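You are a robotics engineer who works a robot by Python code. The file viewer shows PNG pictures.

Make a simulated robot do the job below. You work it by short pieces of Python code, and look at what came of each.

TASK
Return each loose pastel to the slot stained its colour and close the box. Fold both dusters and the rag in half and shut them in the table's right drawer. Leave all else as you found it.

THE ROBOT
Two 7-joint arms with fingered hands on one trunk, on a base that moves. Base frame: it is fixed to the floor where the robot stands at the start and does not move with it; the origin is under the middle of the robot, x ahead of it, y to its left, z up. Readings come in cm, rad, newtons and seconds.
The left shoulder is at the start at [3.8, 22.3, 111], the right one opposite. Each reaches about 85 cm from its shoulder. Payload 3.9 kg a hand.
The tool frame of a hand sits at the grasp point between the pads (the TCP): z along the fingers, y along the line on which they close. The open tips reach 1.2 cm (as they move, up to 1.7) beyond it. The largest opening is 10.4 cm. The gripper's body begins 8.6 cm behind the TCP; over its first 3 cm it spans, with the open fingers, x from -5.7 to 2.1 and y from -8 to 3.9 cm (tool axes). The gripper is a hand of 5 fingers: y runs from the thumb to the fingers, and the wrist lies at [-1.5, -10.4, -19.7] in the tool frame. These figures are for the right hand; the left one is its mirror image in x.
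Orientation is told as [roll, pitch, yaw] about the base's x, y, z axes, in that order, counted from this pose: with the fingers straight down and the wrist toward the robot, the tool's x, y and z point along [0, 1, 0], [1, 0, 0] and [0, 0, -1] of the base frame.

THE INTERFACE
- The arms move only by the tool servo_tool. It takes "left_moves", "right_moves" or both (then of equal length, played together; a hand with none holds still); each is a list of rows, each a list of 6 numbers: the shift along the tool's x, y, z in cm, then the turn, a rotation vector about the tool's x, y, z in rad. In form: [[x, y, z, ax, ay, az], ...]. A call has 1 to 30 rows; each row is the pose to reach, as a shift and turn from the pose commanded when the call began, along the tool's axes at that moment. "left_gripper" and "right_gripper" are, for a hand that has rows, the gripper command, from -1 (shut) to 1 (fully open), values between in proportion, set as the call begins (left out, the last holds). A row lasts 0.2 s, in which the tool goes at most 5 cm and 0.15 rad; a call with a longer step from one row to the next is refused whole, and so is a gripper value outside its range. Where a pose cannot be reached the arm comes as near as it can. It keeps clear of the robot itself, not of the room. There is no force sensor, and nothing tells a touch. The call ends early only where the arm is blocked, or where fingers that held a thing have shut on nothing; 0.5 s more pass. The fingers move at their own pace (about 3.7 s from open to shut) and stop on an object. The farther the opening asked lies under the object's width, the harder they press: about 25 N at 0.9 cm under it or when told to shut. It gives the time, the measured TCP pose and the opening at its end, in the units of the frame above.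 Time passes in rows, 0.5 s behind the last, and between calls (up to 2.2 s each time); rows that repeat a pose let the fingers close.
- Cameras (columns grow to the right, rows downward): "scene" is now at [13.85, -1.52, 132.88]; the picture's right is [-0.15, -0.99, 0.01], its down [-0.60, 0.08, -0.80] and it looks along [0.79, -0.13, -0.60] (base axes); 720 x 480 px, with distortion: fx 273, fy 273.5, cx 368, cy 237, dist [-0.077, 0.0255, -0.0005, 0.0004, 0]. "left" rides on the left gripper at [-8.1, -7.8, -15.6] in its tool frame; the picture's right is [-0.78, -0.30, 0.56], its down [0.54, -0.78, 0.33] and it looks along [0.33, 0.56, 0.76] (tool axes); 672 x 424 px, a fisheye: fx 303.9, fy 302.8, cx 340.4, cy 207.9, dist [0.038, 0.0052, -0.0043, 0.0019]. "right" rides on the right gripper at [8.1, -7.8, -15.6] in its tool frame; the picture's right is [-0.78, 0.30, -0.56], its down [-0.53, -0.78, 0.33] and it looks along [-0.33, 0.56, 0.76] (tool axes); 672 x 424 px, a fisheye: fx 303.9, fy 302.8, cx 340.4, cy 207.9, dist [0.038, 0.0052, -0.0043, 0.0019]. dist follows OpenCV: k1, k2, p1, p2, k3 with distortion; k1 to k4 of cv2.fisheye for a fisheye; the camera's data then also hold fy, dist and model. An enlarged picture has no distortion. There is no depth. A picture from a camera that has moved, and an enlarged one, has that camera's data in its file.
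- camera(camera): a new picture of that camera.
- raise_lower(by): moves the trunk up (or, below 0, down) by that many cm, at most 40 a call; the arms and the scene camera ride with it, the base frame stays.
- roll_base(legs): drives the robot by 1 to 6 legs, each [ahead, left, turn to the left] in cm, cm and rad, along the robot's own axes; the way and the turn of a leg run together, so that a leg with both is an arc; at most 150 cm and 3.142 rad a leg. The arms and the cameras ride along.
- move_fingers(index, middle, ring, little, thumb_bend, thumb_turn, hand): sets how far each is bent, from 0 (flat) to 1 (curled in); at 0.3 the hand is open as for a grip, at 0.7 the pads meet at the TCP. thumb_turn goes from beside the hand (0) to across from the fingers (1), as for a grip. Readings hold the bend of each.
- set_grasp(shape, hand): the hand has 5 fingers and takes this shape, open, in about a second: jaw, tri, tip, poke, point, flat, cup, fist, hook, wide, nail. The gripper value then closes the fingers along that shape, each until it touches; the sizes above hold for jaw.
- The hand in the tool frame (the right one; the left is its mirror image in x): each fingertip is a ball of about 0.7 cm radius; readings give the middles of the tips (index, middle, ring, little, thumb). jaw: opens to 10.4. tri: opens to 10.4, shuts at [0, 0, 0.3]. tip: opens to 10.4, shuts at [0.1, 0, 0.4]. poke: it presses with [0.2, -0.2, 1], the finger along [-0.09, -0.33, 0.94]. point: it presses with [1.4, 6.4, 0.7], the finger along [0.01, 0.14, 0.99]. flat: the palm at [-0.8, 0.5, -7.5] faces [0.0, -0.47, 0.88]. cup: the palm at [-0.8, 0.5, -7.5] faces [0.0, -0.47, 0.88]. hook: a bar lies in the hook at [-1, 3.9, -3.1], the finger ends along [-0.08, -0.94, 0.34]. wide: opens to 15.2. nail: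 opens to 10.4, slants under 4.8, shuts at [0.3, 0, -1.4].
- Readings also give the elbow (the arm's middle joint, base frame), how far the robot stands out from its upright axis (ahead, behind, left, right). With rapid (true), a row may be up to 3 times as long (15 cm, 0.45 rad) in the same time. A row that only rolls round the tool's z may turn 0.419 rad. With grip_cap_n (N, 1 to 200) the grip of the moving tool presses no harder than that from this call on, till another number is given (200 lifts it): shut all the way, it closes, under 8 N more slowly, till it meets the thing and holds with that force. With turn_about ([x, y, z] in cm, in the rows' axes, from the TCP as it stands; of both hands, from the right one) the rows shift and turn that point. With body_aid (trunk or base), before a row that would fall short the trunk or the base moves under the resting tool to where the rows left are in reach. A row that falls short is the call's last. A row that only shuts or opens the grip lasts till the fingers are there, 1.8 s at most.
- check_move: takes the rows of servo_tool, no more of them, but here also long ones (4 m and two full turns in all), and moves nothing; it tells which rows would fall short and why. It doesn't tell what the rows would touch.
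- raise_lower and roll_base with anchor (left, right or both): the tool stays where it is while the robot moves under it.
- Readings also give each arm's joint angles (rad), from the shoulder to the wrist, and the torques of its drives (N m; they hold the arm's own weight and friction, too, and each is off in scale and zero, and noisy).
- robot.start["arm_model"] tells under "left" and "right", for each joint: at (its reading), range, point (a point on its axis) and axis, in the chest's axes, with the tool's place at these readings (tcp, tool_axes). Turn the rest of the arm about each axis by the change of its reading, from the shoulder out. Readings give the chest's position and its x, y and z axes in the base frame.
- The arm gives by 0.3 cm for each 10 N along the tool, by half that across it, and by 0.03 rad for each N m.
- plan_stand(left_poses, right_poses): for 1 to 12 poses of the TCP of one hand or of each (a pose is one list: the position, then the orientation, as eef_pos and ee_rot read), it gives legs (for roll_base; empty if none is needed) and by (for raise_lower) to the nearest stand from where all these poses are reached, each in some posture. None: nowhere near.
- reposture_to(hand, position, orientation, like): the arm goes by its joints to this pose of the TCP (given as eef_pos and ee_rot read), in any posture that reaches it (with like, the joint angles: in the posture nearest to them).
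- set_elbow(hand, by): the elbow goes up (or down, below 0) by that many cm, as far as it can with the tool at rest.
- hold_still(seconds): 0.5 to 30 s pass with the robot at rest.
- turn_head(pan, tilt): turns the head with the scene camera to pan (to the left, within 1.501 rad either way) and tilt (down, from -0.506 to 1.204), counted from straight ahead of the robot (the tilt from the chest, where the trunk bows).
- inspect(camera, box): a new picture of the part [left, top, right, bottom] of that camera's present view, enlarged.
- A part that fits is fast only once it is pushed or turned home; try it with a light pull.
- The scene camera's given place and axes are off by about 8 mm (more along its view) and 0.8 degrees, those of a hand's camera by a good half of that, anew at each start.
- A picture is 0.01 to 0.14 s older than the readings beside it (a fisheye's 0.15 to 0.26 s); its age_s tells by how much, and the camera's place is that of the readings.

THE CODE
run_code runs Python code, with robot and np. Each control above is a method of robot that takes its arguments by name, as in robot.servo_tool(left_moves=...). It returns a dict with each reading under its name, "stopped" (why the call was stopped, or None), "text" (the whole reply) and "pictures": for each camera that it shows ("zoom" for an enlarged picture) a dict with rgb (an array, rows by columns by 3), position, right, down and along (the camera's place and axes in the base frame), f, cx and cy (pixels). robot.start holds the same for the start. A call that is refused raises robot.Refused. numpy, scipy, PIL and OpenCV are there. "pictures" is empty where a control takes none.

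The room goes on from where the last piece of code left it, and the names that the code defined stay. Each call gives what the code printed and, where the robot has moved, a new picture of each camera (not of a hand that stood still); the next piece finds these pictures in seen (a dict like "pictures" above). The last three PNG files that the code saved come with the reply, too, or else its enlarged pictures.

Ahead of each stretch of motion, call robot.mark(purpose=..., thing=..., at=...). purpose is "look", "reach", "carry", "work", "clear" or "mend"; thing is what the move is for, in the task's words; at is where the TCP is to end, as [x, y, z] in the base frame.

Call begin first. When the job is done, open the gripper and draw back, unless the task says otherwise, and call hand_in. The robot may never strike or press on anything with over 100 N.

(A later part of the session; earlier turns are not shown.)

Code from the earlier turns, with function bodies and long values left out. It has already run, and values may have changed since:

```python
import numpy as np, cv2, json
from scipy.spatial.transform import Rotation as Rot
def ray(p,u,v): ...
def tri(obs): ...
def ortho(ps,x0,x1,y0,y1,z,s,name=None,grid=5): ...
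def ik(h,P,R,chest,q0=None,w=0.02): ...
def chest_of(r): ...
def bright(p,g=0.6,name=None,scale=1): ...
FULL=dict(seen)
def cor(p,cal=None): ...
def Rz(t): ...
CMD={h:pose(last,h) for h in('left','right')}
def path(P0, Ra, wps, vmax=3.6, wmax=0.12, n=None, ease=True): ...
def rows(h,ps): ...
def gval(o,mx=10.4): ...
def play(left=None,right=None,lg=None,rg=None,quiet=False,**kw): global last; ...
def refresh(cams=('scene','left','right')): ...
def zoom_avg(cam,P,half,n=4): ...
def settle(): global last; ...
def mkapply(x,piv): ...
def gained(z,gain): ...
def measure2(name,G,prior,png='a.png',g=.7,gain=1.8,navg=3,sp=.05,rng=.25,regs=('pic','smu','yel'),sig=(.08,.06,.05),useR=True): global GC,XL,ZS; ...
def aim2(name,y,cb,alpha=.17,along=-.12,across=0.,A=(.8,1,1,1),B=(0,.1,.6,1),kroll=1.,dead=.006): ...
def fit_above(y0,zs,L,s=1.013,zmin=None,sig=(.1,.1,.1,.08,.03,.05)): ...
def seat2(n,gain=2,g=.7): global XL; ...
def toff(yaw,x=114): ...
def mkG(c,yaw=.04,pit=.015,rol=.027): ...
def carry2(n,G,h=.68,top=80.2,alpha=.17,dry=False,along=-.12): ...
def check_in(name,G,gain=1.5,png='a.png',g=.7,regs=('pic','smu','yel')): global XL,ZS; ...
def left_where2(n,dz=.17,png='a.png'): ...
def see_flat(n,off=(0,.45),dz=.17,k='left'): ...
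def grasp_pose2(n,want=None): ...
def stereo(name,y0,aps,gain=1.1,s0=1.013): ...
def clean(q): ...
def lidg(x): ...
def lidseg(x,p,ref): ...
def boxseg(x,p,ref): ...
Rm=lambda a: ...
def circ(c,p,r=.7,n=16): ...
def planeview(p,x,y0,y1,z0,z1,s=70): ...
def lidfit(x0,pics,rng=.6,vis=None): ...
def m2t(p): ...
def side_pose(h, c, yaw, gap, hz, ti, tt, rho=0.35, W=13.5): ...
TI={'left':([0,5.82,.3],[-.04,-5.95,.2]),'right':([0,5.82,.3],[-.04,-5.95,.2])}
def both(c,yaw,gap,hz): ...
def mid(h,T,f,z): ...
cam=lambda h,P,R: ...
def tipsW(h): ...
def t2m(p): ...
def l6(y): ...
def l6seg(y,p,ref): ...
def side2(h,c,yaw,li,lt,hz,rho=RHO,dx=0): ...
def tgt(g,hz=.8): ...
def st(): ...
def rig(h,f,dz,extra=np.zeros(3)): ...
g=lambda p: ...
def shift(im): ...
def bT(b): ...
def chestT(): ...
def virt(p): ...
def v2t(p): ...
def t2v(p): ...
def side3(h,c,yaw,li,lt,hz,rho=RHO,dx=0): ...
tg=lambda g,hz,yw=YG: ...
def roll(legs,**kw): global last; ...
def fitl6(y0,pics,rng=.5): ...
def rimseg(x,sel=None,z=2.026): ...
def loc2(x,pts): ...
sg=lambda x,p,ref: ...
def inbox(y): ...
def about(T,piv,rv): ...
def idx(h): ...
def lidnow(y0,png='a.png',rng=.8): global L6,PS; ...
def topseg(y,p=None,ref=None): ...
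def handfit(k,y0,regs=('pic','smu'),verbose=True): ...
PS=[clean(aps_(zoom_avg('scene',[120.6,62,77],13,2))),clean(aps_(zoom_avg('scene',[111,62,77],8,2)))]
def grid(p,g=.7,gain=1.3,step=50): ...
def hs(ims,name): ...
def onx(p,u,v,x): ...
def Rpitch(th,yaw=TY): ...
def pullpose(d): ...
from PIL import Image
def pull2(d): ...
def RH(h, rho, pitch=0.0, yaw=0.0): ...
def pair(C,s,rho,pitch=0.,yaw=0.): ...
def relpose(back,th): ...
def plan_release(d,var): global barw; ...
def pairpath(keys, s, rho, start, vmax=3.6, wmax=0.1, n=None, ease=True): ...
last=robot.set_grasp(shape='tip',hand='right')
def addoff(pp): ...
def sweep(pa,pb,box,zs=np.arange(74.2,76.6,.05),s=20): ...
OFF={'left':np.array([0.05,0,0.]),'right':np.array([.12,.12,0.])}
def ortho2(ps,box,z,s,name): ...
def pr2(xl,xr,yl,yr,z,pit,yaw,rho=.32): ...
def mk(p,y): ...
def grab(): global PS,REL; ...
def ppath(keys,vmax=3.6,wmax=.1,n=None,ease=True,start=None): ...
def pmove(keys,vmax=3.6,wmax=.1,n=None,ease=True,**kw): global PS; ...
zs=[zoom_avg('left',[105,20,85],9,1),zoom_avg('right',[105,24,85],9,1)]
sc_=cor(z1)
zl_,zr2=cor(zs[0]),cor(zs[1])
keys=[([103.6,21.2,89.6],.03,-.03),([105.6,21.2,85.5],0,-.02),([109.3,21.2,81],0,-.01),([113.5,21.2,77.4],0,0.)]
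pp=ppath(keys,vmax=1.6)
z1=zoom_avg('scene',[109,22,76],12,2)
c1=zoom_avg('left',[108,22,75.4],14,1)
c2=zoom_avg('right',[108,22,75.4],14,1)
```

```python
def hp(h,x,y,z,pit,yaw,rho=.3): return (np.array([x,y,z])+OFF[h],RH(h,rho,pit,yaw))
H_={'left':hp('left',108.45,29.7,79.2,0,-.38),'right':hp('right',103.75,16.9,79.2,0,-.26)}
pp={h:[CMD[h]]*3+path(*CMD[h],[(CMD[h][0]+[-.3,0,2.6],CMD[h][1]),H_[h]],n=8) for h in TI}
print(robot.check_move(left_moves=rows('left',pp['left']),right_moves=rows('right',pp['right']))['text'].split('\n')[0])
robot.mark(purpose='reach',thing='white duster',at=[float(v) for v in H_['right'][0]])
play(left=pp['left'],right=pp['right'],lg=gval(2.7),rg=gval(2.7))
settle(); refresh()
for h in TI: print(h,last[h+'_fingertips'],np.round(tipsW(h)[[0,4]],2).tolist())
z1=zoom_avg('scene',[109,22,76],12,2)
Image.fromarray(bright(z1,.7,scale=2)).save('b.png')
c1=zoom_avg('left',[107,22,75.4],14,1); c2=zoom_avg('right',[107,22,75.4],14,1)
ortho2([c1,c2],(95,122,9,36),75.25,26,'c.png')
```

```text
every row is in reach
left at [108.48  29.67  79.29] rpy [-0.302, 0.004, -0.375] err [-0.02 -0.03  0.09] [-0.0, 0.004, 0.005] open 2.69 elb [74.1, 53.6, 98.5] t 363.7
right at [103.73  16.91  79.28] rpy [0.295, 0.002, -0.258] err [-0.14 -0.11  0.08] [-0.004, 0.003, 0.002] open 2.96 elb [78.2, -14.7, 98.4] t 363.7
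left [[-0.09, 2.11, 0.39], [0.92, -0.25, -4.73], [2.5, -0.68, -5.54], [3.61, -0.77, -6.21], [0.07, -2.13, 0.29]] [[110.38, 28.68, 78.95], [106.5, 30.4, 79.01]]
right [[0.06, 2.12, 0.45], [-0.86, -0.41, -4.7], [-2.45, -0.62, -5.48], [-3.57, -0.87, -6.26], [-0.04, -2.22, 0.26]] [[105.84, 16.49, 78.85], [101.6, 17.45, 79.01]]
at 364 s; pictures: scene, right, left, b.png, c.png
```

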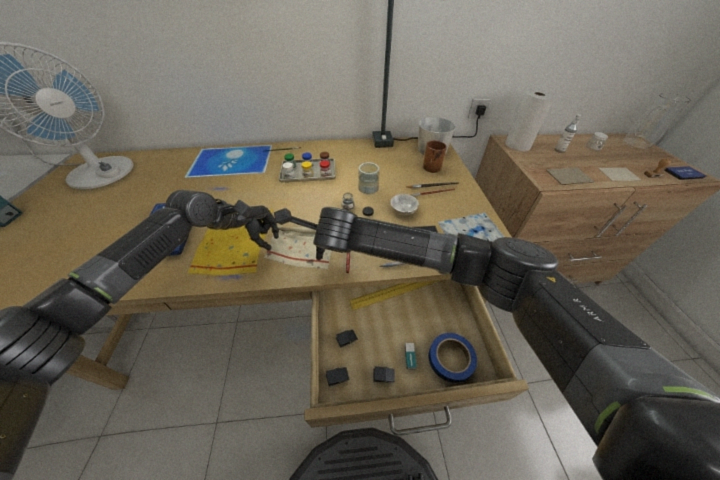

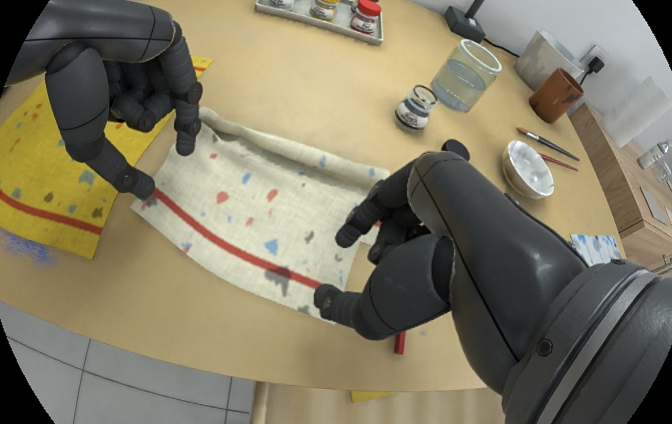

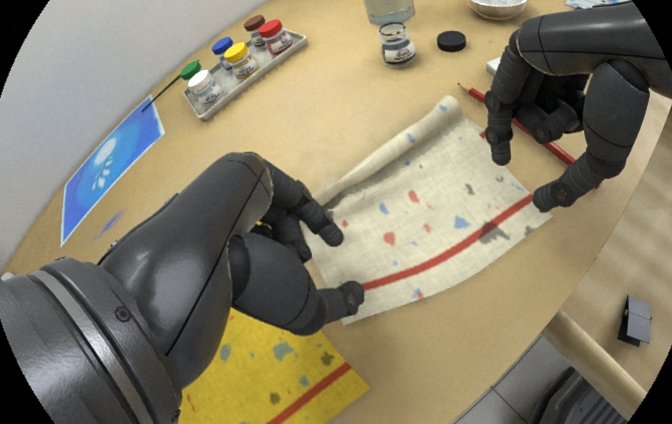

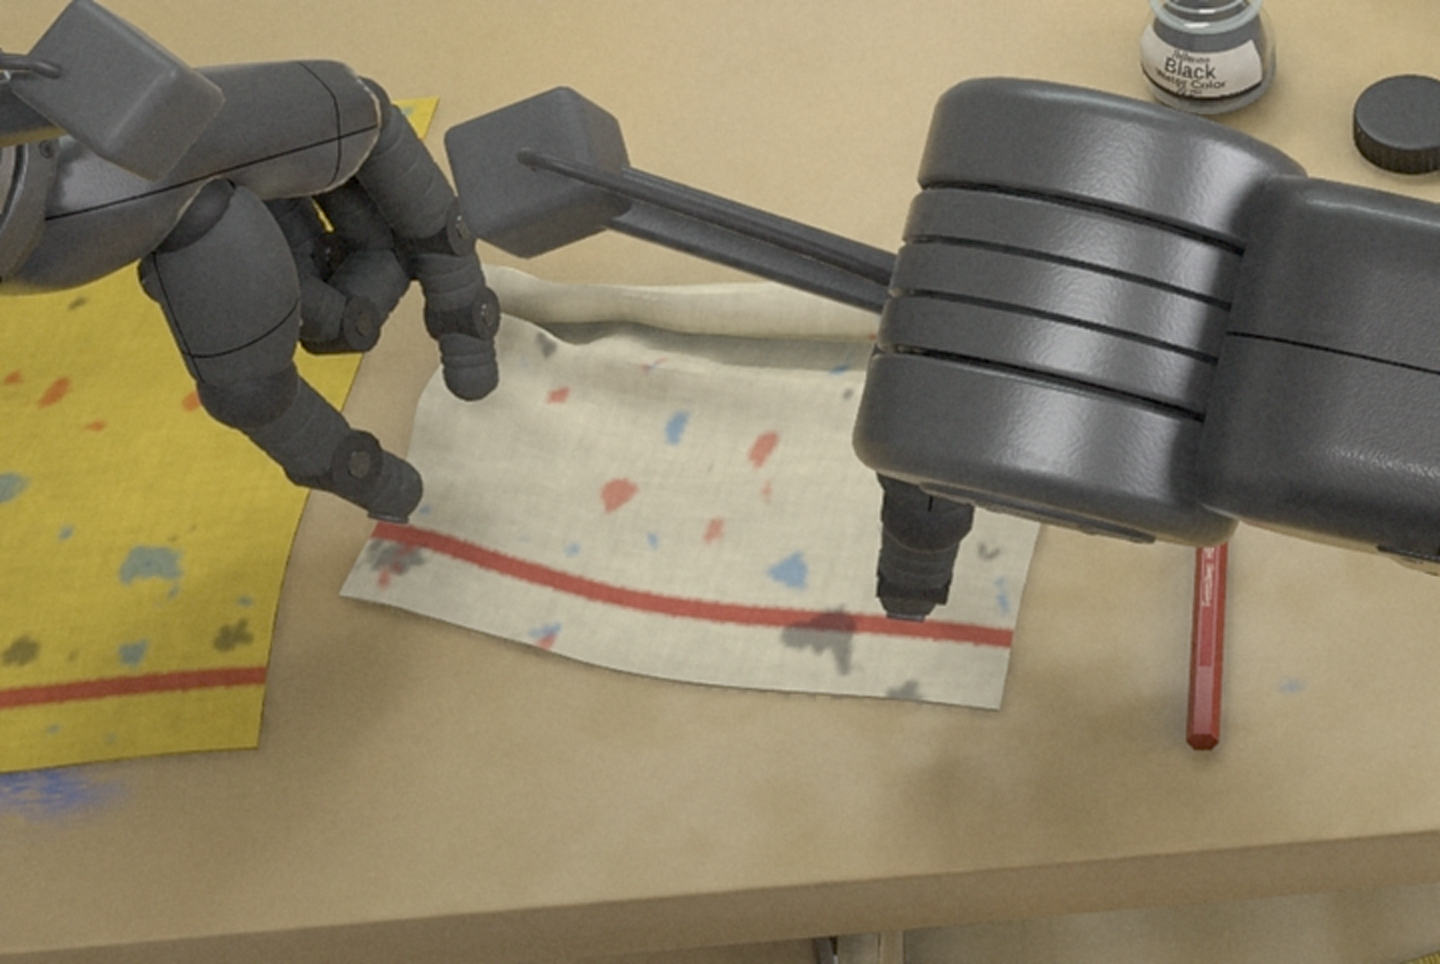

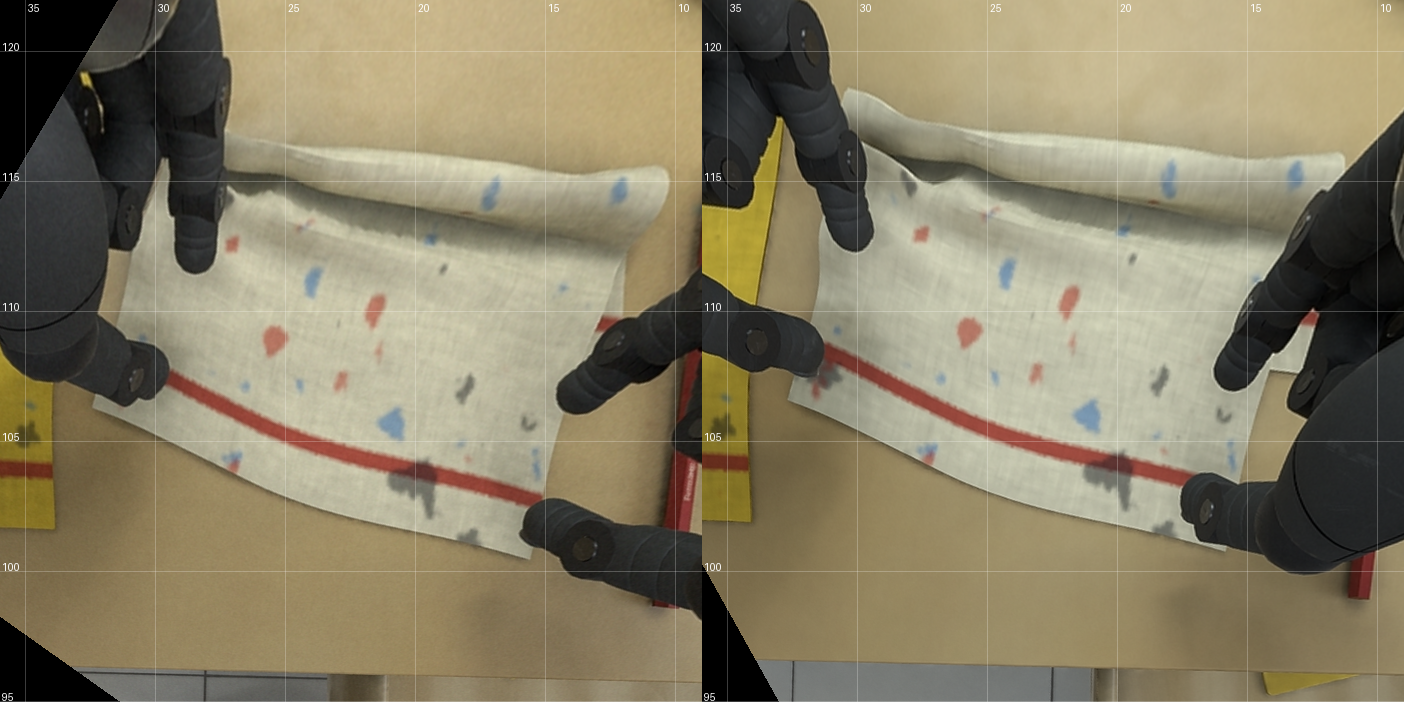

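```python
A_={'left':hp('left',108.45,29.7,75.92,0,-.38),'right':hp('right',104.1,16.85,75.92,-.012,-.26)}
pp={h:path(*CMD[h],[A_[h]],n=5) for h in TI}
play(left=pp['left'],right=pp['right'])
for h in TI: print(h,last[h+'_fingertips'],np.round(tipsW(h)[[0,4]],2).tolist())
A2={h:(A_[h][0]+[0,0,.05],A_[h][1]) for h in TI}
play(left=[A2['left']]*2,right=[A2['right']]*2,lg=-1,rg=-1,grip_cap_n=7)
for h in TI: print(h,last[h+'_fingertips'],np.round(tipsW(h)[[0,4]],2).tolist())
refresh()
zs=[zoom_avg('left',A_['right'][0],4,1),zoom_avg('right',A_['left'][0],4,1)]
hs([bright(z,.8) for z in zs],'a.png')
z1=zoom_avg('scene',[107,22.4,76],11,2)
Image.fromarray(bright(z1,.7,scale=2)).save('b.png')
```

```text
left at [108.5   29.67  76.3 ] rpy [-0.304, -0.002, -0.374] err [ 0.   -0.03  0.38] [-0.004, -0.0, 0.006] open 2.82 elb [74.0, 53.2, 97.5] t 365.7
right at [104.01  16.8   76.18] rpy [0.297, 0.011, -0.257] err [-0.21 -0.17  0.26] [-0.003, -0.0, 0.003] open 2.99 elb [77.6, -14.2, 96.9] t 365.7
left [[-0.09, 2.11, 0.39], [0.92, -0.25, -4.73], [2.5, -0.68, -5.54], [3.61, -0.77, -6.21], [0.02, -2.1, 0.37]] [[110.39, 28.71, 75.96], [106.51, 30.35, 75.94]]
right [[0.07, 2.0, 0.38], [-0.86, -0.41, -4.7], [-2.45, -0.62, -5.48], [-3.57, -0.87, -6.26], [0.0, -2.13, 0.27]] [[105.99, 16.46, 75.82], [101.97, 17.42, 75.95]]
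left at [108.51  29.61  76.37] rpy [-0.304, 0.0, -0.374] err [ 0.01 -0.09  0.4 ] [-0.004, 0.001, 0.006] open 0.0 elb [74.1, 53.1, 97.5] t 368.5
right at [104.    16.77  76.1 ] rpy [0.295, 0.01, -0.257] err [-0.22 -0.2   0.13] [-0.005, -0.001, 0.003] open 1.12 elb [77.6, -14.2, 96.9] t 368.5
left [[-0.03, 0.67, 0.62], [0.98, -0.27, -5.39], [2.42, -0.75, -6.18], [3.57, -0.78, -6.81], [0.03, -0.69, 0.51]] [[109.06, 29.17, 75.79], [107.82, 29.75, 75.87]]
right [[0.09, 0.88, 0.2], [-0.77, -0.35, -5.53], [-2.52, -0.62, -6.25], [-3.67, -0.69, -6.83], [0.07, -0.91, 0.11]] [[104.89, 16.69, 75.93], [103.14, 17.1, 76.02]]
at 369 s; pictures: scene, right, left, a.png, b.png
```

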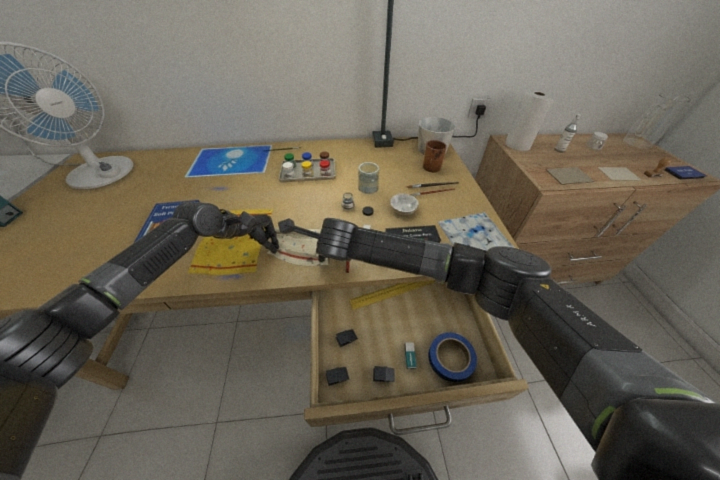

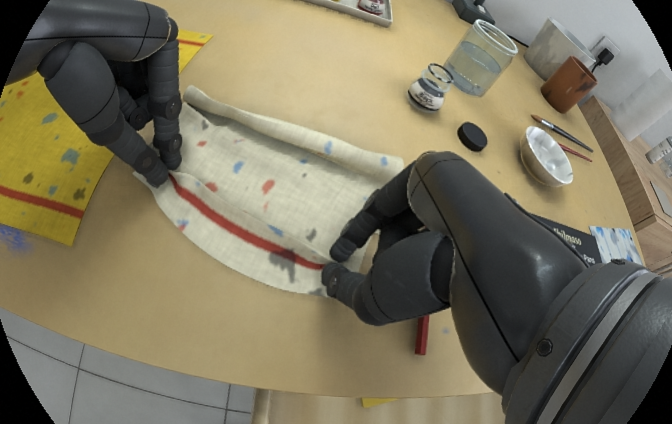

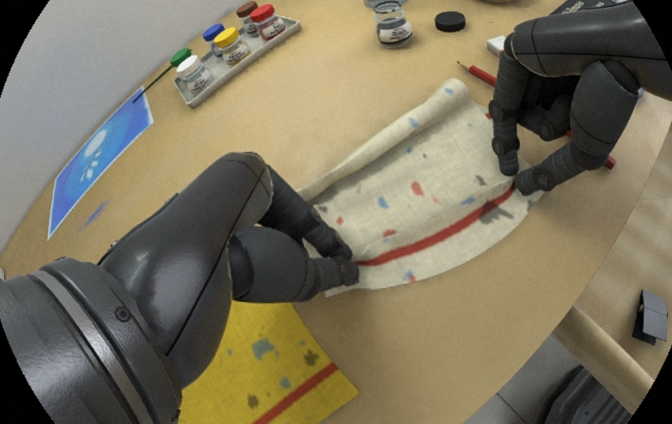

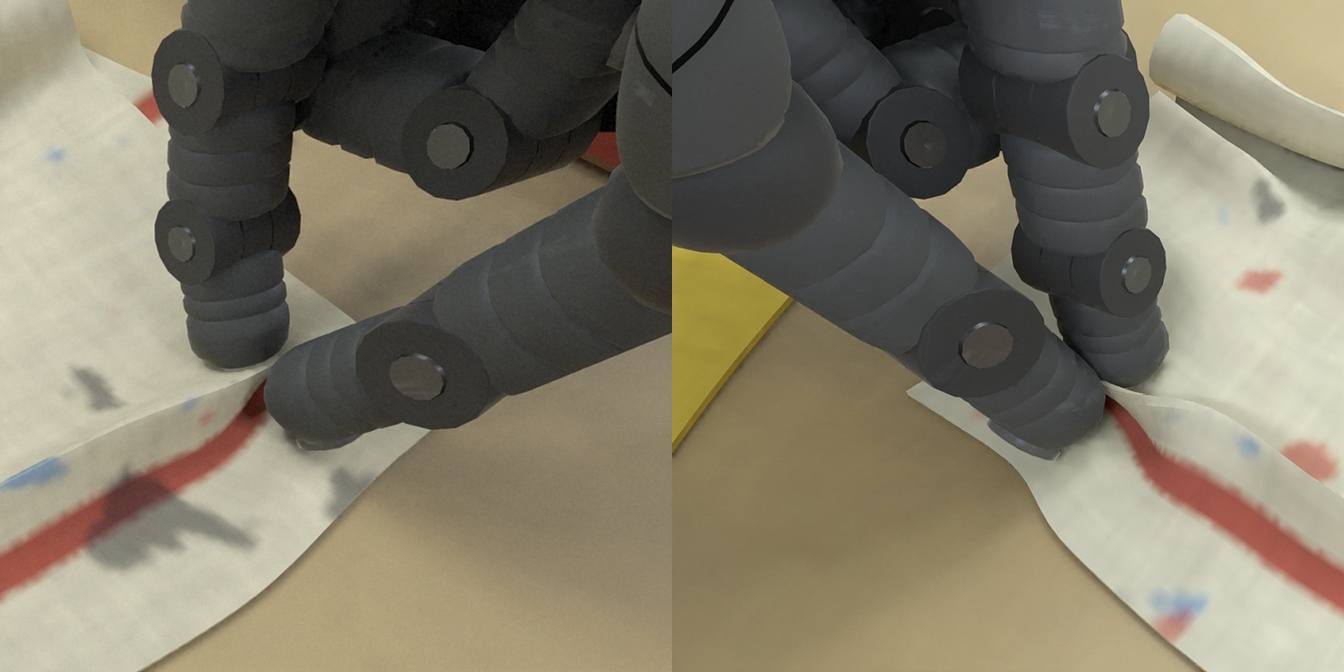

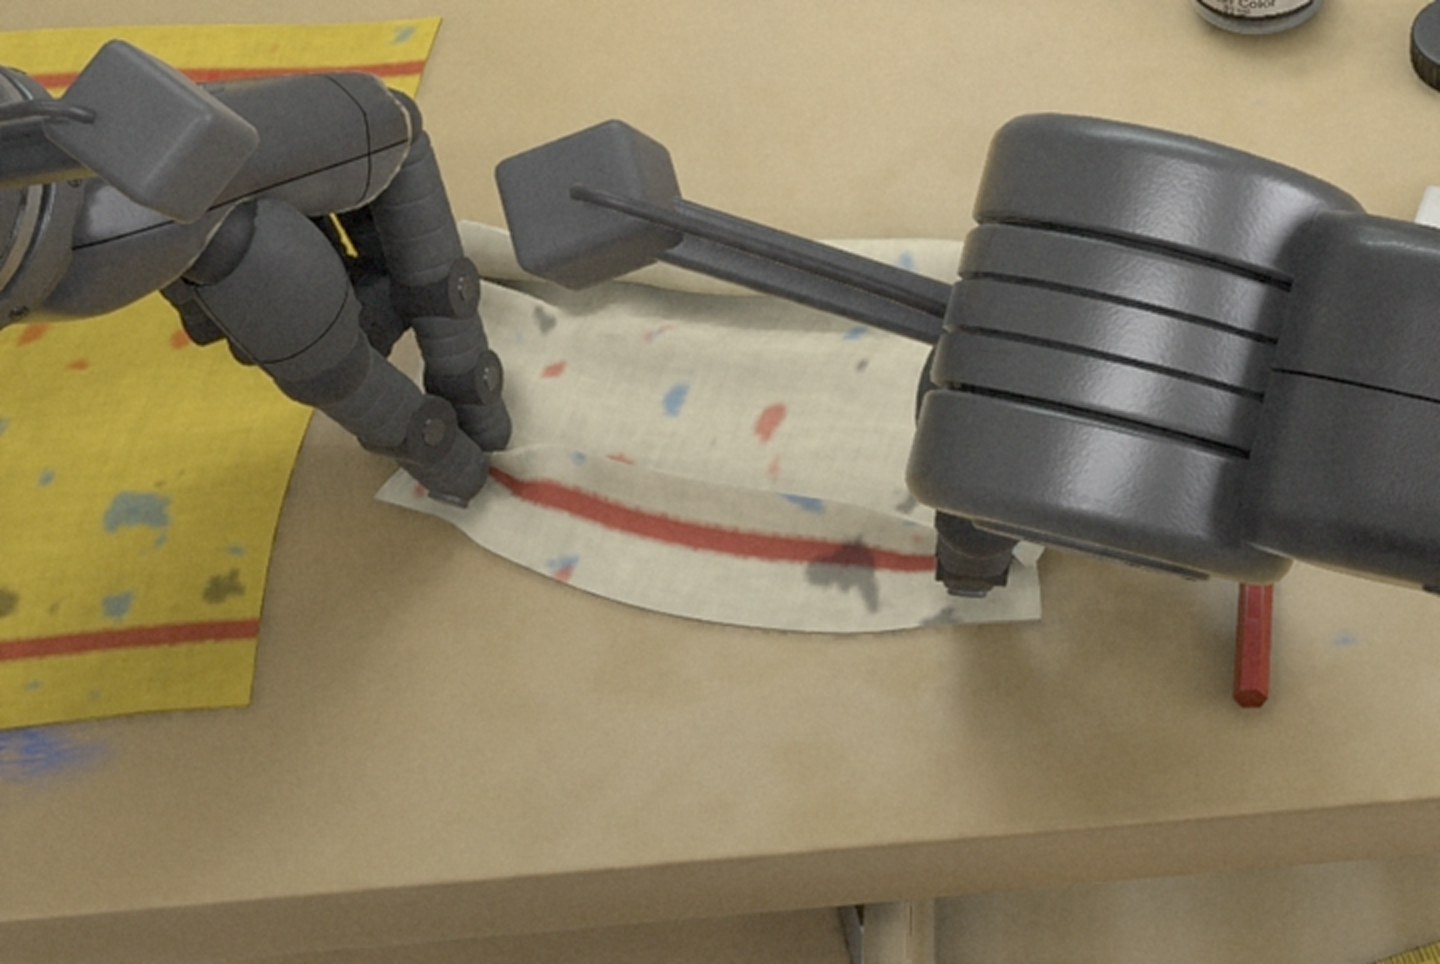

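```python
play(right=[A2['right']]*2,rg=-1,grip_cap_n=12)
for h in TI: print(h,last[h+'_fingertips'],np.round(tipsW(h)[[0,4]],2).tolist(),last[h+'_opening'])
refresh()
zs=[zoom_avg('left',A_['right'][0],2.5,1),zoom_avg('right',A_['left'][0],2.5,1)]
hs([bright(z,.8) for z in zs],'a.png')
```

```text
right at [104.02  16.78  76.09] rpy [0.295, 0.01, -0.257] err [-0.2  -0.19  0.12] [-0.005, -0.001, 0.003] open 0.95 elb [77.6, -14.2, 96.9] t 369.5
left [[-0.03, 0.67, 0.62], [0.87, -0.2, -5.91], [2.51, -0.52, -6.44], [3.69, -0.63, -7.05], [0.03, -0.69, 0.51]] [[109.07, 29.17, 75.79], [107.83, 29.75, 75.87]] 0.0
right [[0.1, 0.86, 0.32], [-0.88, -0.29, -5.75], [-2.49, -0.57, -6.37], [-3.77, -0.59, -6.87], [0.02, -0.75, 0.11]] [[104.9, 16.74, 75.8], [103.31, 17.02, 76.0]] 0.95
at 369 s; pictures: scene, a.png
```

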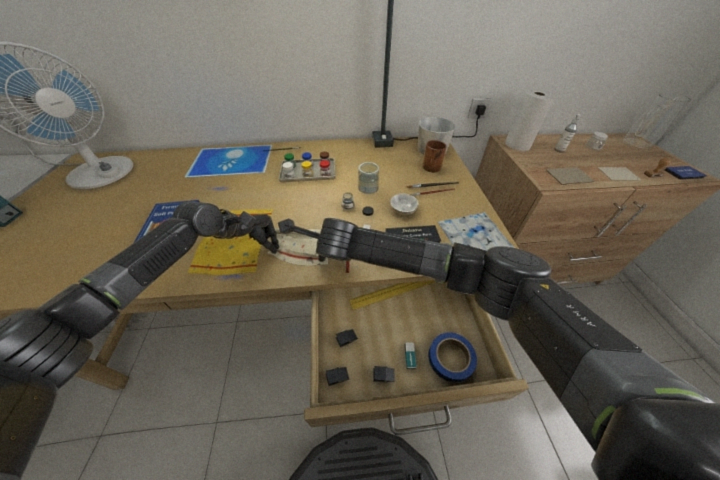

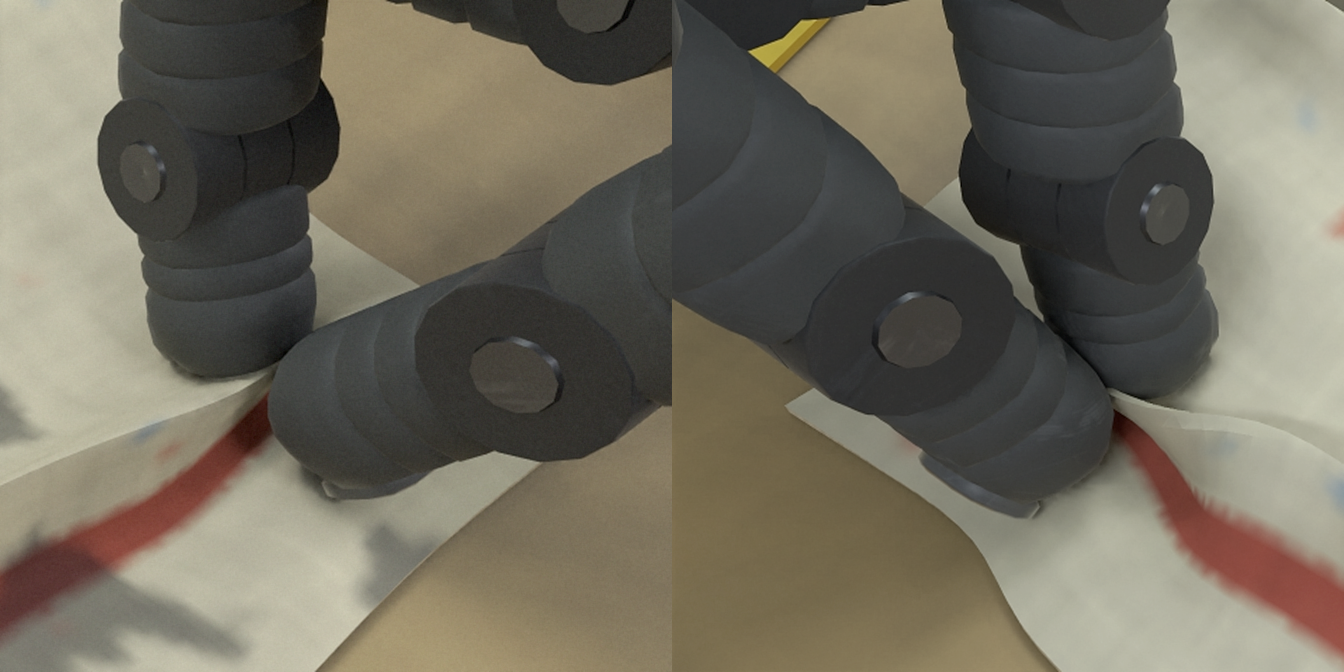

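```python
grab()
robot.mark(purpose='carry',thing='white duster',at=[103.3,16.5,81])
pmove([(PS[0]+[-.1,0,2],0,PS[2]),(PS[0]+[-1.2,0,5.5],0,PS[2]+.05)],vmax=1.4)
for h in TI: print(h,last[h+'_fingertips'],last[h+'_opening'])
settle(); refresh()
z1=zoom_avg('scene',[107,22.4,78],12,2)
Image.fromarray(bright(z1,.7,scale=2)).save('b.png')
zs=[zoom_avg('left',CMD['right'][0],4,1),zoom_avg('right',CMD['left'][0],4,1)]
hs([bright(z,.8) for z in zs],'a.png')
```

```text
pair [106.36  23.34  75.97] -0.32434061217920057 13.430238270410541
left at [106.93  29.8   81.58] rpy [-0.302, 0.002, -0.326] err [-0.05  0.    0.11] [-0.001, 0.003, 0.004] open 0.0 elb [73.2, 55.5, 99.5] t 371.1
right at [103.21  16.72  81.6 ] rpy [0.293, 0.014, -0.209] err [-0.13 -0.15  0.13] [-0.006, 0.003, 0.001] open 0.95 elb [78.5, -15.6, 99.4] t 371.1
left [[-0.03, 0.67, 0.62], [0.87, -0.2, -5.91], [2.51, -0.44, -6.63], [3.75, -0.5, -7.06], [0.03, -0.69, 0.51]] 0.0
right [[0.1, 0.86, 0.32], [-0.88, -0.29, -5.75], [-2.49, -0.57, -6.37], [-3.77, -0.59, -6.87], [0.02, -0.75, 0.11]] 0.95
at 372 s; pictures: scene, right, left, b.png, a.png
```

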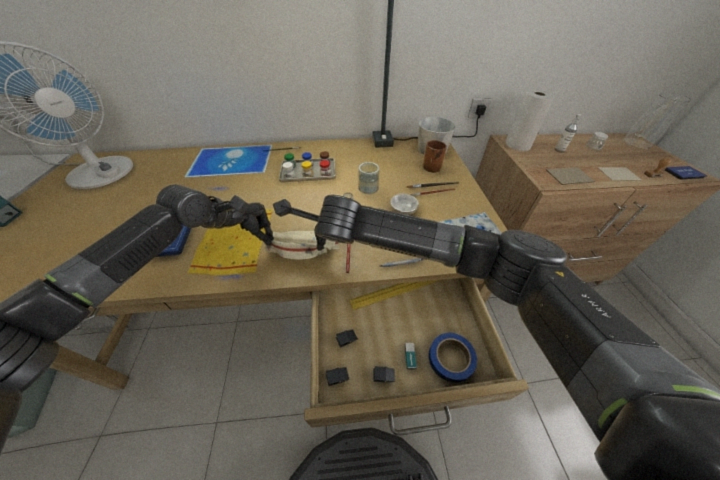

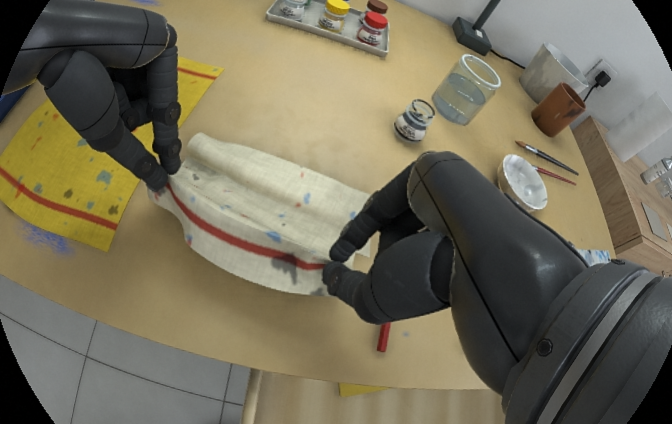

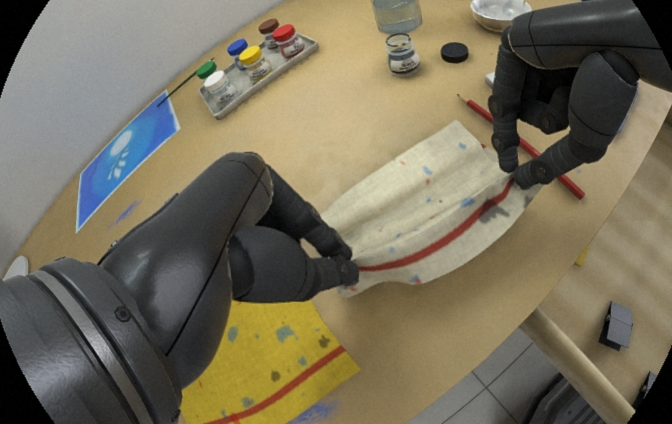

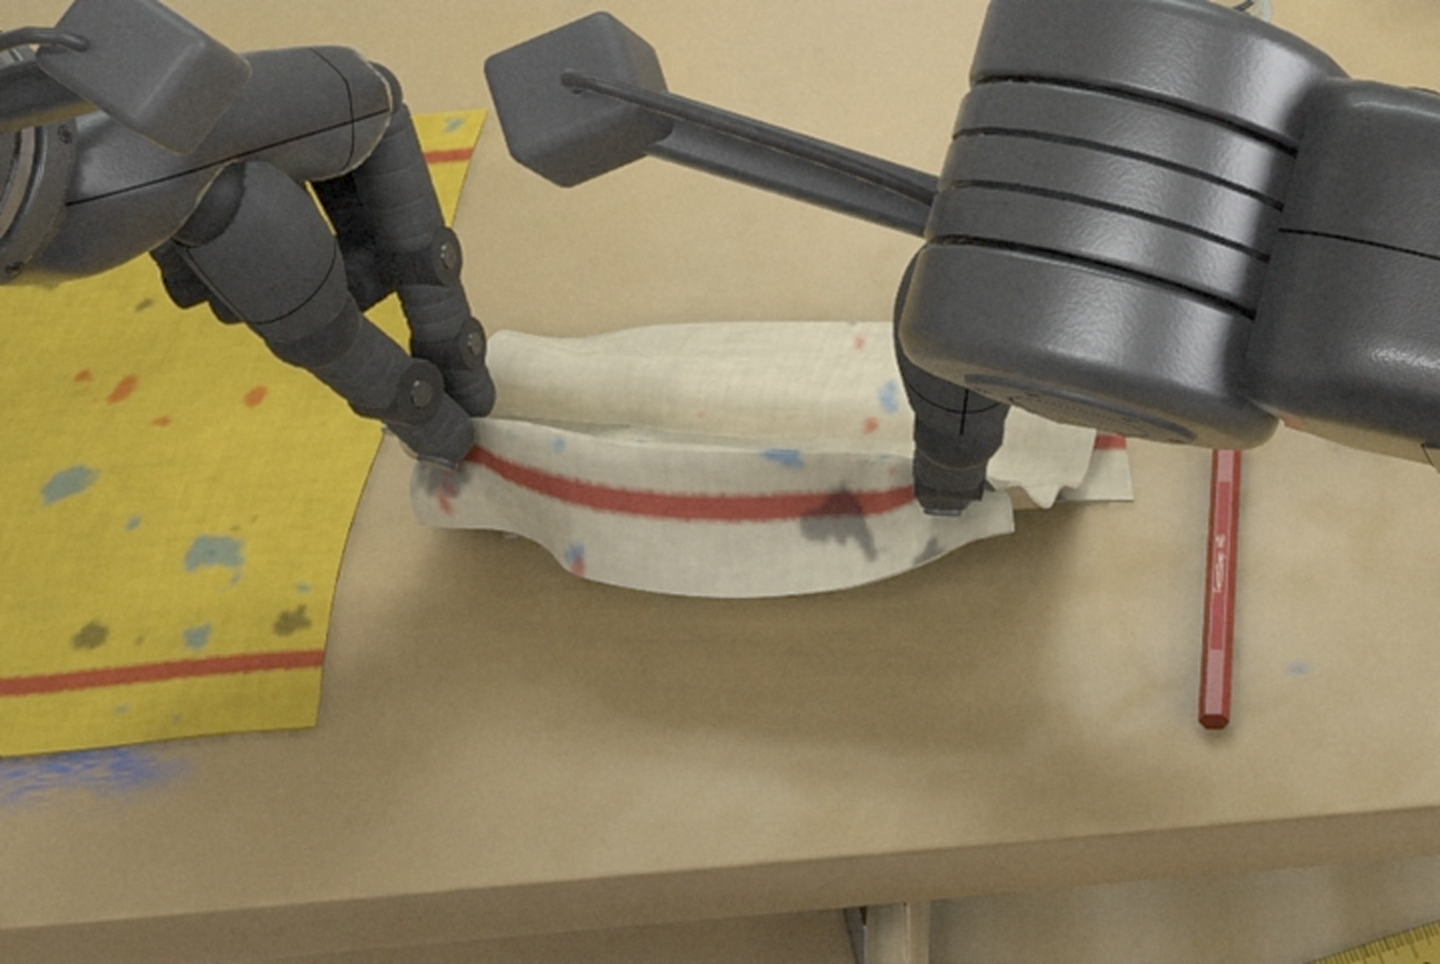

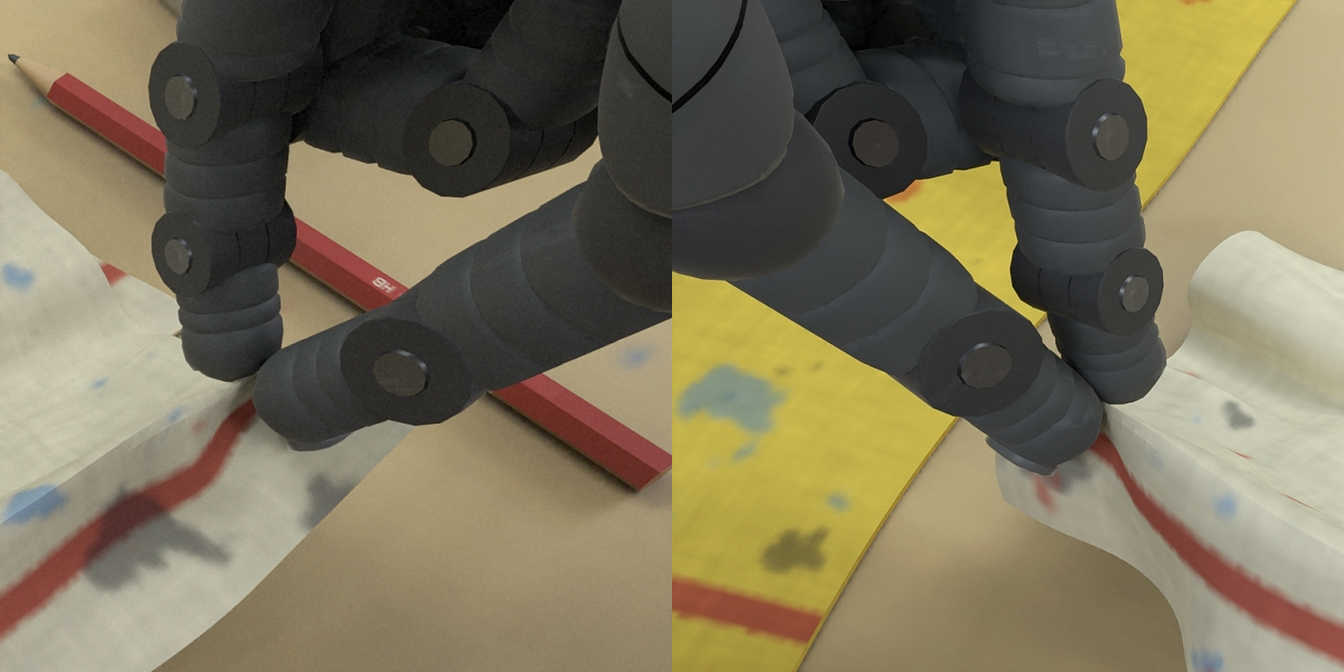

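```python
zd=zoom_avg('scene',[85,-2,66],21,3)
ortho([gained(cor(zd),1.4)],62,104,-28,26,64.5,20,'o1.png')
ortho([gained(cor(zd),1.3)],88,104,-28,26,75.1,20,'o2.png')
YL=-.2; YD=-.022
keys=[([102,23,88],.1,-.17),([95,21.5,94.5],.2,-.07),([88,17,96.5],.25,YD),([84,5,96],.2,YD),([82.7,YL,91],.1,YD)]
k2=[([82.9,YL,87.3],.1,YD),([87,YL,83.6],.15,YD),([92.8,YL,78],.25,YD),([93,YL,75],.25,YD),([89,YL,71.5],.1,YD),([85,YL,67.5],-.1,YD)]
pp=ppath(keys,n=16); p2=ppath(k2,n=12,start=keys[-1])
print(robot.check_move(left_moves=rows('left',pp['left']+p2['left']),right_moves=rows('right',pp['right']+p2['right']))['text'])
for h in TI:
    q=np.array(last[h+'_joint angles'])
    for P,R in (pp[h]+p2[h])[1::2]:
        q,e,el=ik(h,P,R,chest_of(last),q); print(h,np.round(P,0),np.round(q,2),e,np.round(el,0))
```

```text
right hand would fall short: row 11, 12, 13, 14, 15, 16, 17 (row 11: joint 4 at its end (1 is at the shoulder); short by 1.1 cm and 0.0 rad; another posture of the arm reaches the last pose; with body_aid the robot looks for a place from which the rows are in reach)
left fingertips at the last pose, as now bent (base frame): [[85.8, 6.1, 67.0], [85.7, 9.0, 72.9], [85.7, 10.7, 73.1], [85.7, 12.0, 73.2], [84.4, 6.3, 67.2]]
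right fingertips at the last pose, as now bent (base frame): [[85.4, -6.9, 67.3], [85.1, -9.6, 72.9], [85.0, -11.4, 73.1], [85.0, -12.7, 73.2], [84.0, -7.1, 67.7]]
left [106.  30.  84.] [ 1.14  0.82 -1.07  1.56  1.19 -0.92  0.49] 0.0 [ 72.  57. 100.]
left [103.  30.  89.] [ 1.13  0.92 -1.02  1.8   1.06 -0.97  0.73] 0.0 [ 70.  59. 101.]
left [97. 29. 94.] [ 1.12  1.02 -0.96  2.11  0.91 -1.1   1.01] 0.0 [ 68.  62. 102.]
left [90. 26. 96.] [ 1.12  1.02 -0.93  2.42  0.76 -1.32  1.29] 0.0 [ 68.  62. 102.]
left [86. 20. 96.] [ 1.19  0.74 -1.    2.46  0.69 -1.63  1.43] 1.24 [ 74.  55. 100.]
left [84. 12. 96.] [ 1.24  0.45 -1.14  2.44  0.55 -1.83  1.58] 0.0 [79. 47. 99.]
left [83.  8. 94.] [ 1.21  0.32 -1.21  2.36  0.5  -1.86  1.63] 0.0 [79. 43. 98.]
left [83.  7. 91.] [ 1.17  0.28 -1.26  2.3   0.47 -1.83  1.64] 0.0 [79. 41. 96.]
left [83.  7. 88.] [ 1.12  0.31 -1.33  2.28  0.39 -1.75  1.65] 0.0 [78. 42. 95.]
left [87.  7. 84.] [ 1.08  0.37 -1.39  2.16  0.28 -1.56  1.62] 0.0 [77. 44. 94.]
left [93.  7. 79.] [ 1.04  0.39 -1.46  1.94  0.1  -1.3   1.61] 0.0 [76. 45. 93.]
left [91.  7. 73.] [ 0.96  0.38 -1.5   1.86  0.06 -1.22  1.65] 0.0 [74. 45. 91.]
left [87.  7. 69.] [ 0.91  0.38 -1.51  1.85  0.2  -1.23  1.65] 0.0 [74. 45. 90.]
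left [85.  7. 68.] [ 0.89  0.38 -1.51  1.83  0.28 -1.21  1.63] 0.0 [73. 44. 89.]
right [103.  17.  84.] [ 1.32  0.24 -1.39  1.56  0.59 -1.29  1.56] 0.0 [ 79. -16. 100.]
right [101.  16.  89.] [ 1.36  0.3  -1.37  1.72  0.59 -1.35  1.54] 0.0 [ 79. -18. 102.]
right [96. 15. 94.] [ 1.42  0.38 -1.34  1.96  0.61 -1.45  1.56] 0.0 [ 78. -21. 104.]
right [90. 12. 96.] [ 1.43  0.5  -1.31  2.25  0.62 -1.55  1.6 ] 0.0 [ 77. -25. 105.]
right [86.  6. 96.] [ 1.13  0.63 -0.97  2.46  0.61 -1.68  1.38] 0.12 [ 72. -28.  98.]
right [84. -1. 96.] [ 0.82  0.71 -0.49  2.46  0.83 -1.71  1.05] 2.03 [ 66. -31.  93.]
right [83. -5. 94.] [ 0.7   0.98 -0.45  2.46  0.96 -1.45  1.04] 1.92 [ 60. -36.  97.]
right [83. -7. 91.] [ 0.57  1.1  -0.44  2.46  0.95 -1.31  1.03] 1.26 [ 56. -38.  98.]
right [83. -7. 88.] [ 0.42  1.06 -0.42  2.46  0.81 -1.25  1.01] 0.78 [ 54. -38.  96.]
right [87. -7. 84.] [ 0.37  0.98 -0.49  2.35  0.63 -1.14  0.96] 0.0 [ 54. -36.  93.]
right [93. -7. 79.] [ 0.36  0.85 -0.57  2.11  0.46 -0.92  0.86] 0.0 [ 55. -33.  90.]
right [91. -7. 73.] [ 0.29  0.82 -0.6   2.02  0.43 -0.84  0.85] 0.0 [ 54. -33.  89.]
right [87. -7. 69.] [ 0.27  0.85 -0.64  2.02  0.54 -0.92  0.85] 0.0 [ 53. -33.  89.]
right [85. -7. 68.] [ 0.27  0.85 -0.67  1.99  0.6  -0.96  0.84] 0.0 [ 53. -33.  89.]
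at 372 s; pictures: scene, o1.png, o2.png
```

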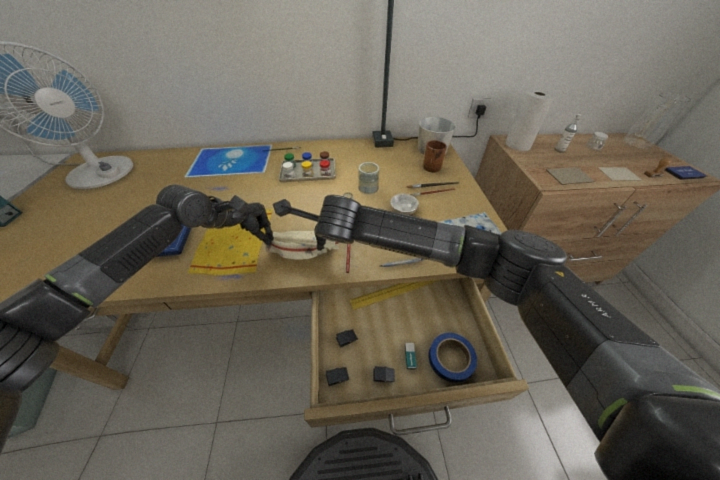

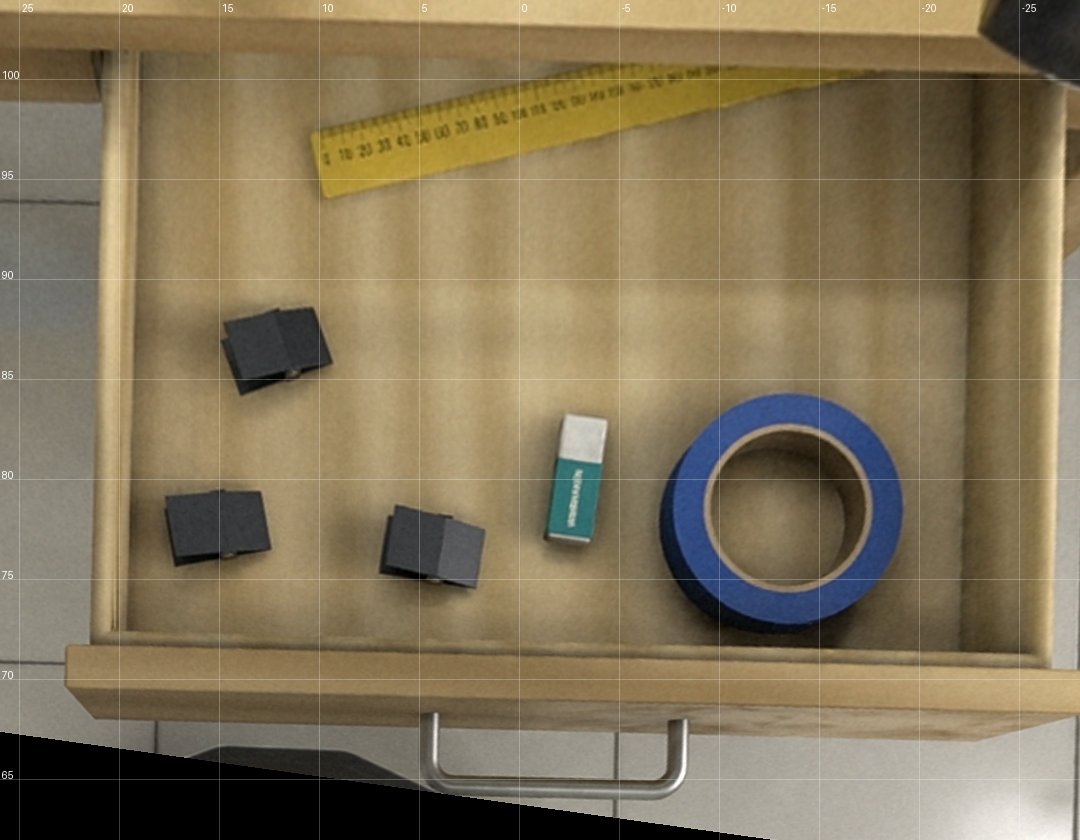

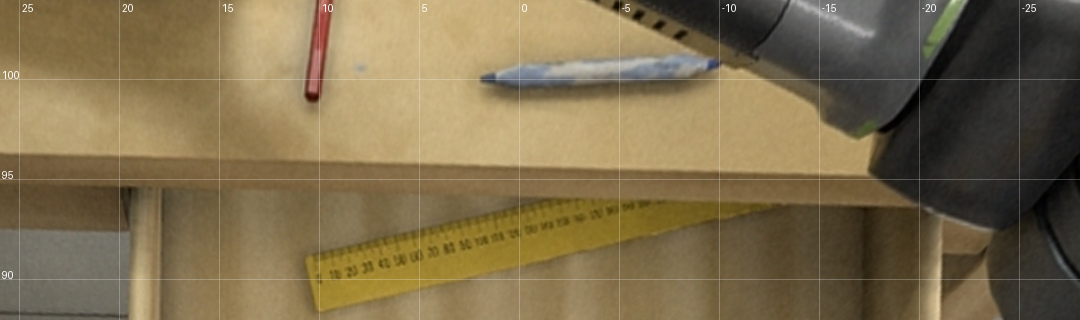

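```python
def qtrace(pp,step=2):
    for h in TI:
        q=np.array(last[h+'_joint angles']); qs=[]
        for P,R in pp[h]:
            q,e,el=ik(h,P,R,chest_of(last),q); qs.append(np.r_[q,e])
        qs=np.array(qs); print(h,'q4 max',qs[:,3].max().round(2),'q6 min',qs[:,5].min().round(2),'q2',qs[:,1].min().round(2),qs[:,1].max().round(2),'err',qs[:,7].max(),'max dq',np.abs(np.diff(qs[:,:7],axis=0)).max().round(2))
for xc,pc,pt in ((90,.05,-.05),(89.5,0,-.1),(90.5,.1,-.02)):
    keys=[([102,23,88],.05,-.17),([96,21.5,94.5],pc,-.07),([xc+.5,17,96.5],pc,YD),([xc-1,6,96],pc,YD),([85,.5,92],(pc+pt)/2,YD),([82.9,YL,88.5],pt,YD)]
    k2=[([83.3,YL,87],pt,YD),([87,YL,83.6],.08,YD),([92.8,YL,78],.25,YD),([93,YL,75],.25,YD),([89,YL,71.5],.1,YD),([85,YL,67.5],-.1,YD)]
    pp=ppath(keys,n=18); p2=ppath(k2,n=10,start=keys[-1])
    print(robot.check_move(left_moves=rows('left',pp['left']+p2['left']),right_moves=rows('right',pp['right']+p2['right']))['text'].split('left fing')[0])
    qtrace({h:pp[h]+p2[h] for h in TI})
```

```text
every row is in reach

left q4 max 2.29 q6 min -1.71 q2 0.33 0.98 err 0.0 max dq 0.17
right q4 max 2.42 q6 min -1.51 q2 0.22 1.26 err 0.0 max dq 0.22
every row is in reach

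left q4 max 2.27 q6 min -1.69 q2 0.34 0.96 err 0.0 max dq 0.18
right q4 max 2.39 q6 min -1.53 q2 0.22 1.24 err 0.0 max dq 0.23
every row is in reach

left q4 max 2.3 q6 min -1.73 q2 0.33 1.0 err 0.0 max dq 0.17
right q4 max 2.44 q6 min -1.5 q2 0.22 1.28 err 0.0 max dq 0.21
at 372 s; pictures: scene
```

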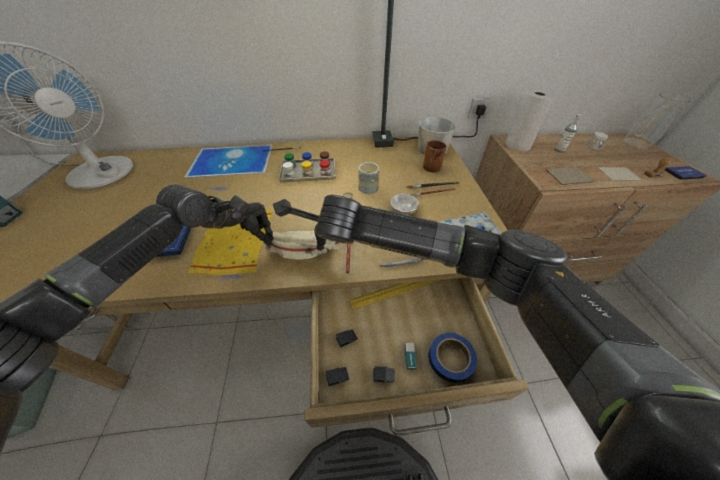

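```python
keys=[([102.5,23.4,88],.03,-.17),([97,23.2,95],0,-.07),([91.5,20.5,97.7],0,YD),([88.7,8,96.7],0,YD),([85.5,1,93.8],-.05,YD),([83.3,YL,90.5],-.08,YD)]
pp=ppath(keys,vmax=2.4); print(len(pp['left']),robot.check_move(left_moves=rows('left',pp['left']),right_moves=rows('right',pp['right']))['text'].split('\n')[0])
robot.mark(purpose='carry',thing='white duster',at=[83.3,-7,90.5])
pmove(keys,vmax=2.4)
for h in TI: print(h,last[h+'_fingertips'],last[h+'_opening'])
settle(); refresh()
z1=zoom_avg('scene',[85,0,74],17,2)
Image.fromarray(bright(z1,.7,scale=2)).save('b.png')
zs=[zoom_avg('left',[83.3,0,76],12,1),zoom_avg('right',[83.3,0,76],12,1)]
hs([bright(z,.8) for z in zs],'a.png')
```

```text
Traceback (most recent call last):
  File "code225", line 2, in <module>
    pp=ppath(keys,vmax=2.4); print(len(pp['left']),robot.check_move(left_moves=rows('left',pp['left']),right_moves=rows('right',pp['right']))['text'].split('\n')[0])
                                                   ~~~~~~~~~~~~~~~~^^^^^^^^^^^^^^^^^^^^^^^^^^^^^^^^^^^^^^^^^^^^^^^^^^^^^^^^^^^^^^^^^^^^^^^^^^
Refused: the rows must be a list of 1 to 30 entries
at 372 s; pictures: none, as the robot has not moved
```

```python
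pp=ppath(keys,n=28); st=np.linalg.norm(np.diff([p[0] for p in pp['left']],axis=0),axis=1); print(st.round(1))
t=robot.check_move(left_moves=rows('left',pp['left']),right_moves=rows('right',pp['right']))['text'].split('\n')[0]; print(t)
if t.startswith('every') and st.max()<3.6:
    robot.mark(purpose='carry',thing='white duster',at=[83.3,-7,90.5])
    pmove(keys,n=28)
    for h in TI: print(h,last[h+'_fingertips'],last[h+'_opening'])
    settle(); refresh()
    z1=zoom_avg('scene',[85,0,74],17,2)
    Image.fromarray(bright(z1,.7,scale=2)).save('b.png')
    zs=[zoom_avg('left',[83.3,0,76],12,1),zoom_avg('right',[83.3,0,76],12,1)]
    hs([bright(z,.8) for z in zs],'a.png')
```

```text
[0.9 1.1 1.3 1.5 1.6 1.8 2.1 2.3 2.3 2.1 2.6 2.5 1.8 2.2 2.7 2.8 2.7 2.3 2.2 2.1 1.8 1.4 1.1 1.1 1.  0.8 0.7]
every row is in reach
left at [83.5   6.47 90.57] rpy [-0.309, 0.082, -0.075] err [ 0.05 -0.04  0.07] [-0.004, 0.002, 0.003] open 0.0 elb [80.3, 43.1, 100.8] t 378.6
right at [83.11 -7.07 90.69] rpy [0.302, 0.094, 0.047] err [-0.04 -0.16  0.19] [-0.003, 0.002, 0.005] open 0.95 elb [58.9, -40.2, 106.2] t 378.6
left [[-0.03, 0.67, 0.62], [0.87, -0.2, -5.91], [2.51, -0.44, -6.63], [3.75, -0.5, -7.06], [0.03, -0.69, 0.51]] 0.0
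right [[0.1, 0.86, 0.32], [-0.88, -0.29, -5.75], [-2.49, -0.57, -6.37], [-3.77, -0.59, -6.87], [0.02, -0.75, 0.11]] 0.95
at 379 s; pictures: scene, right, left, b.png, a.png
```

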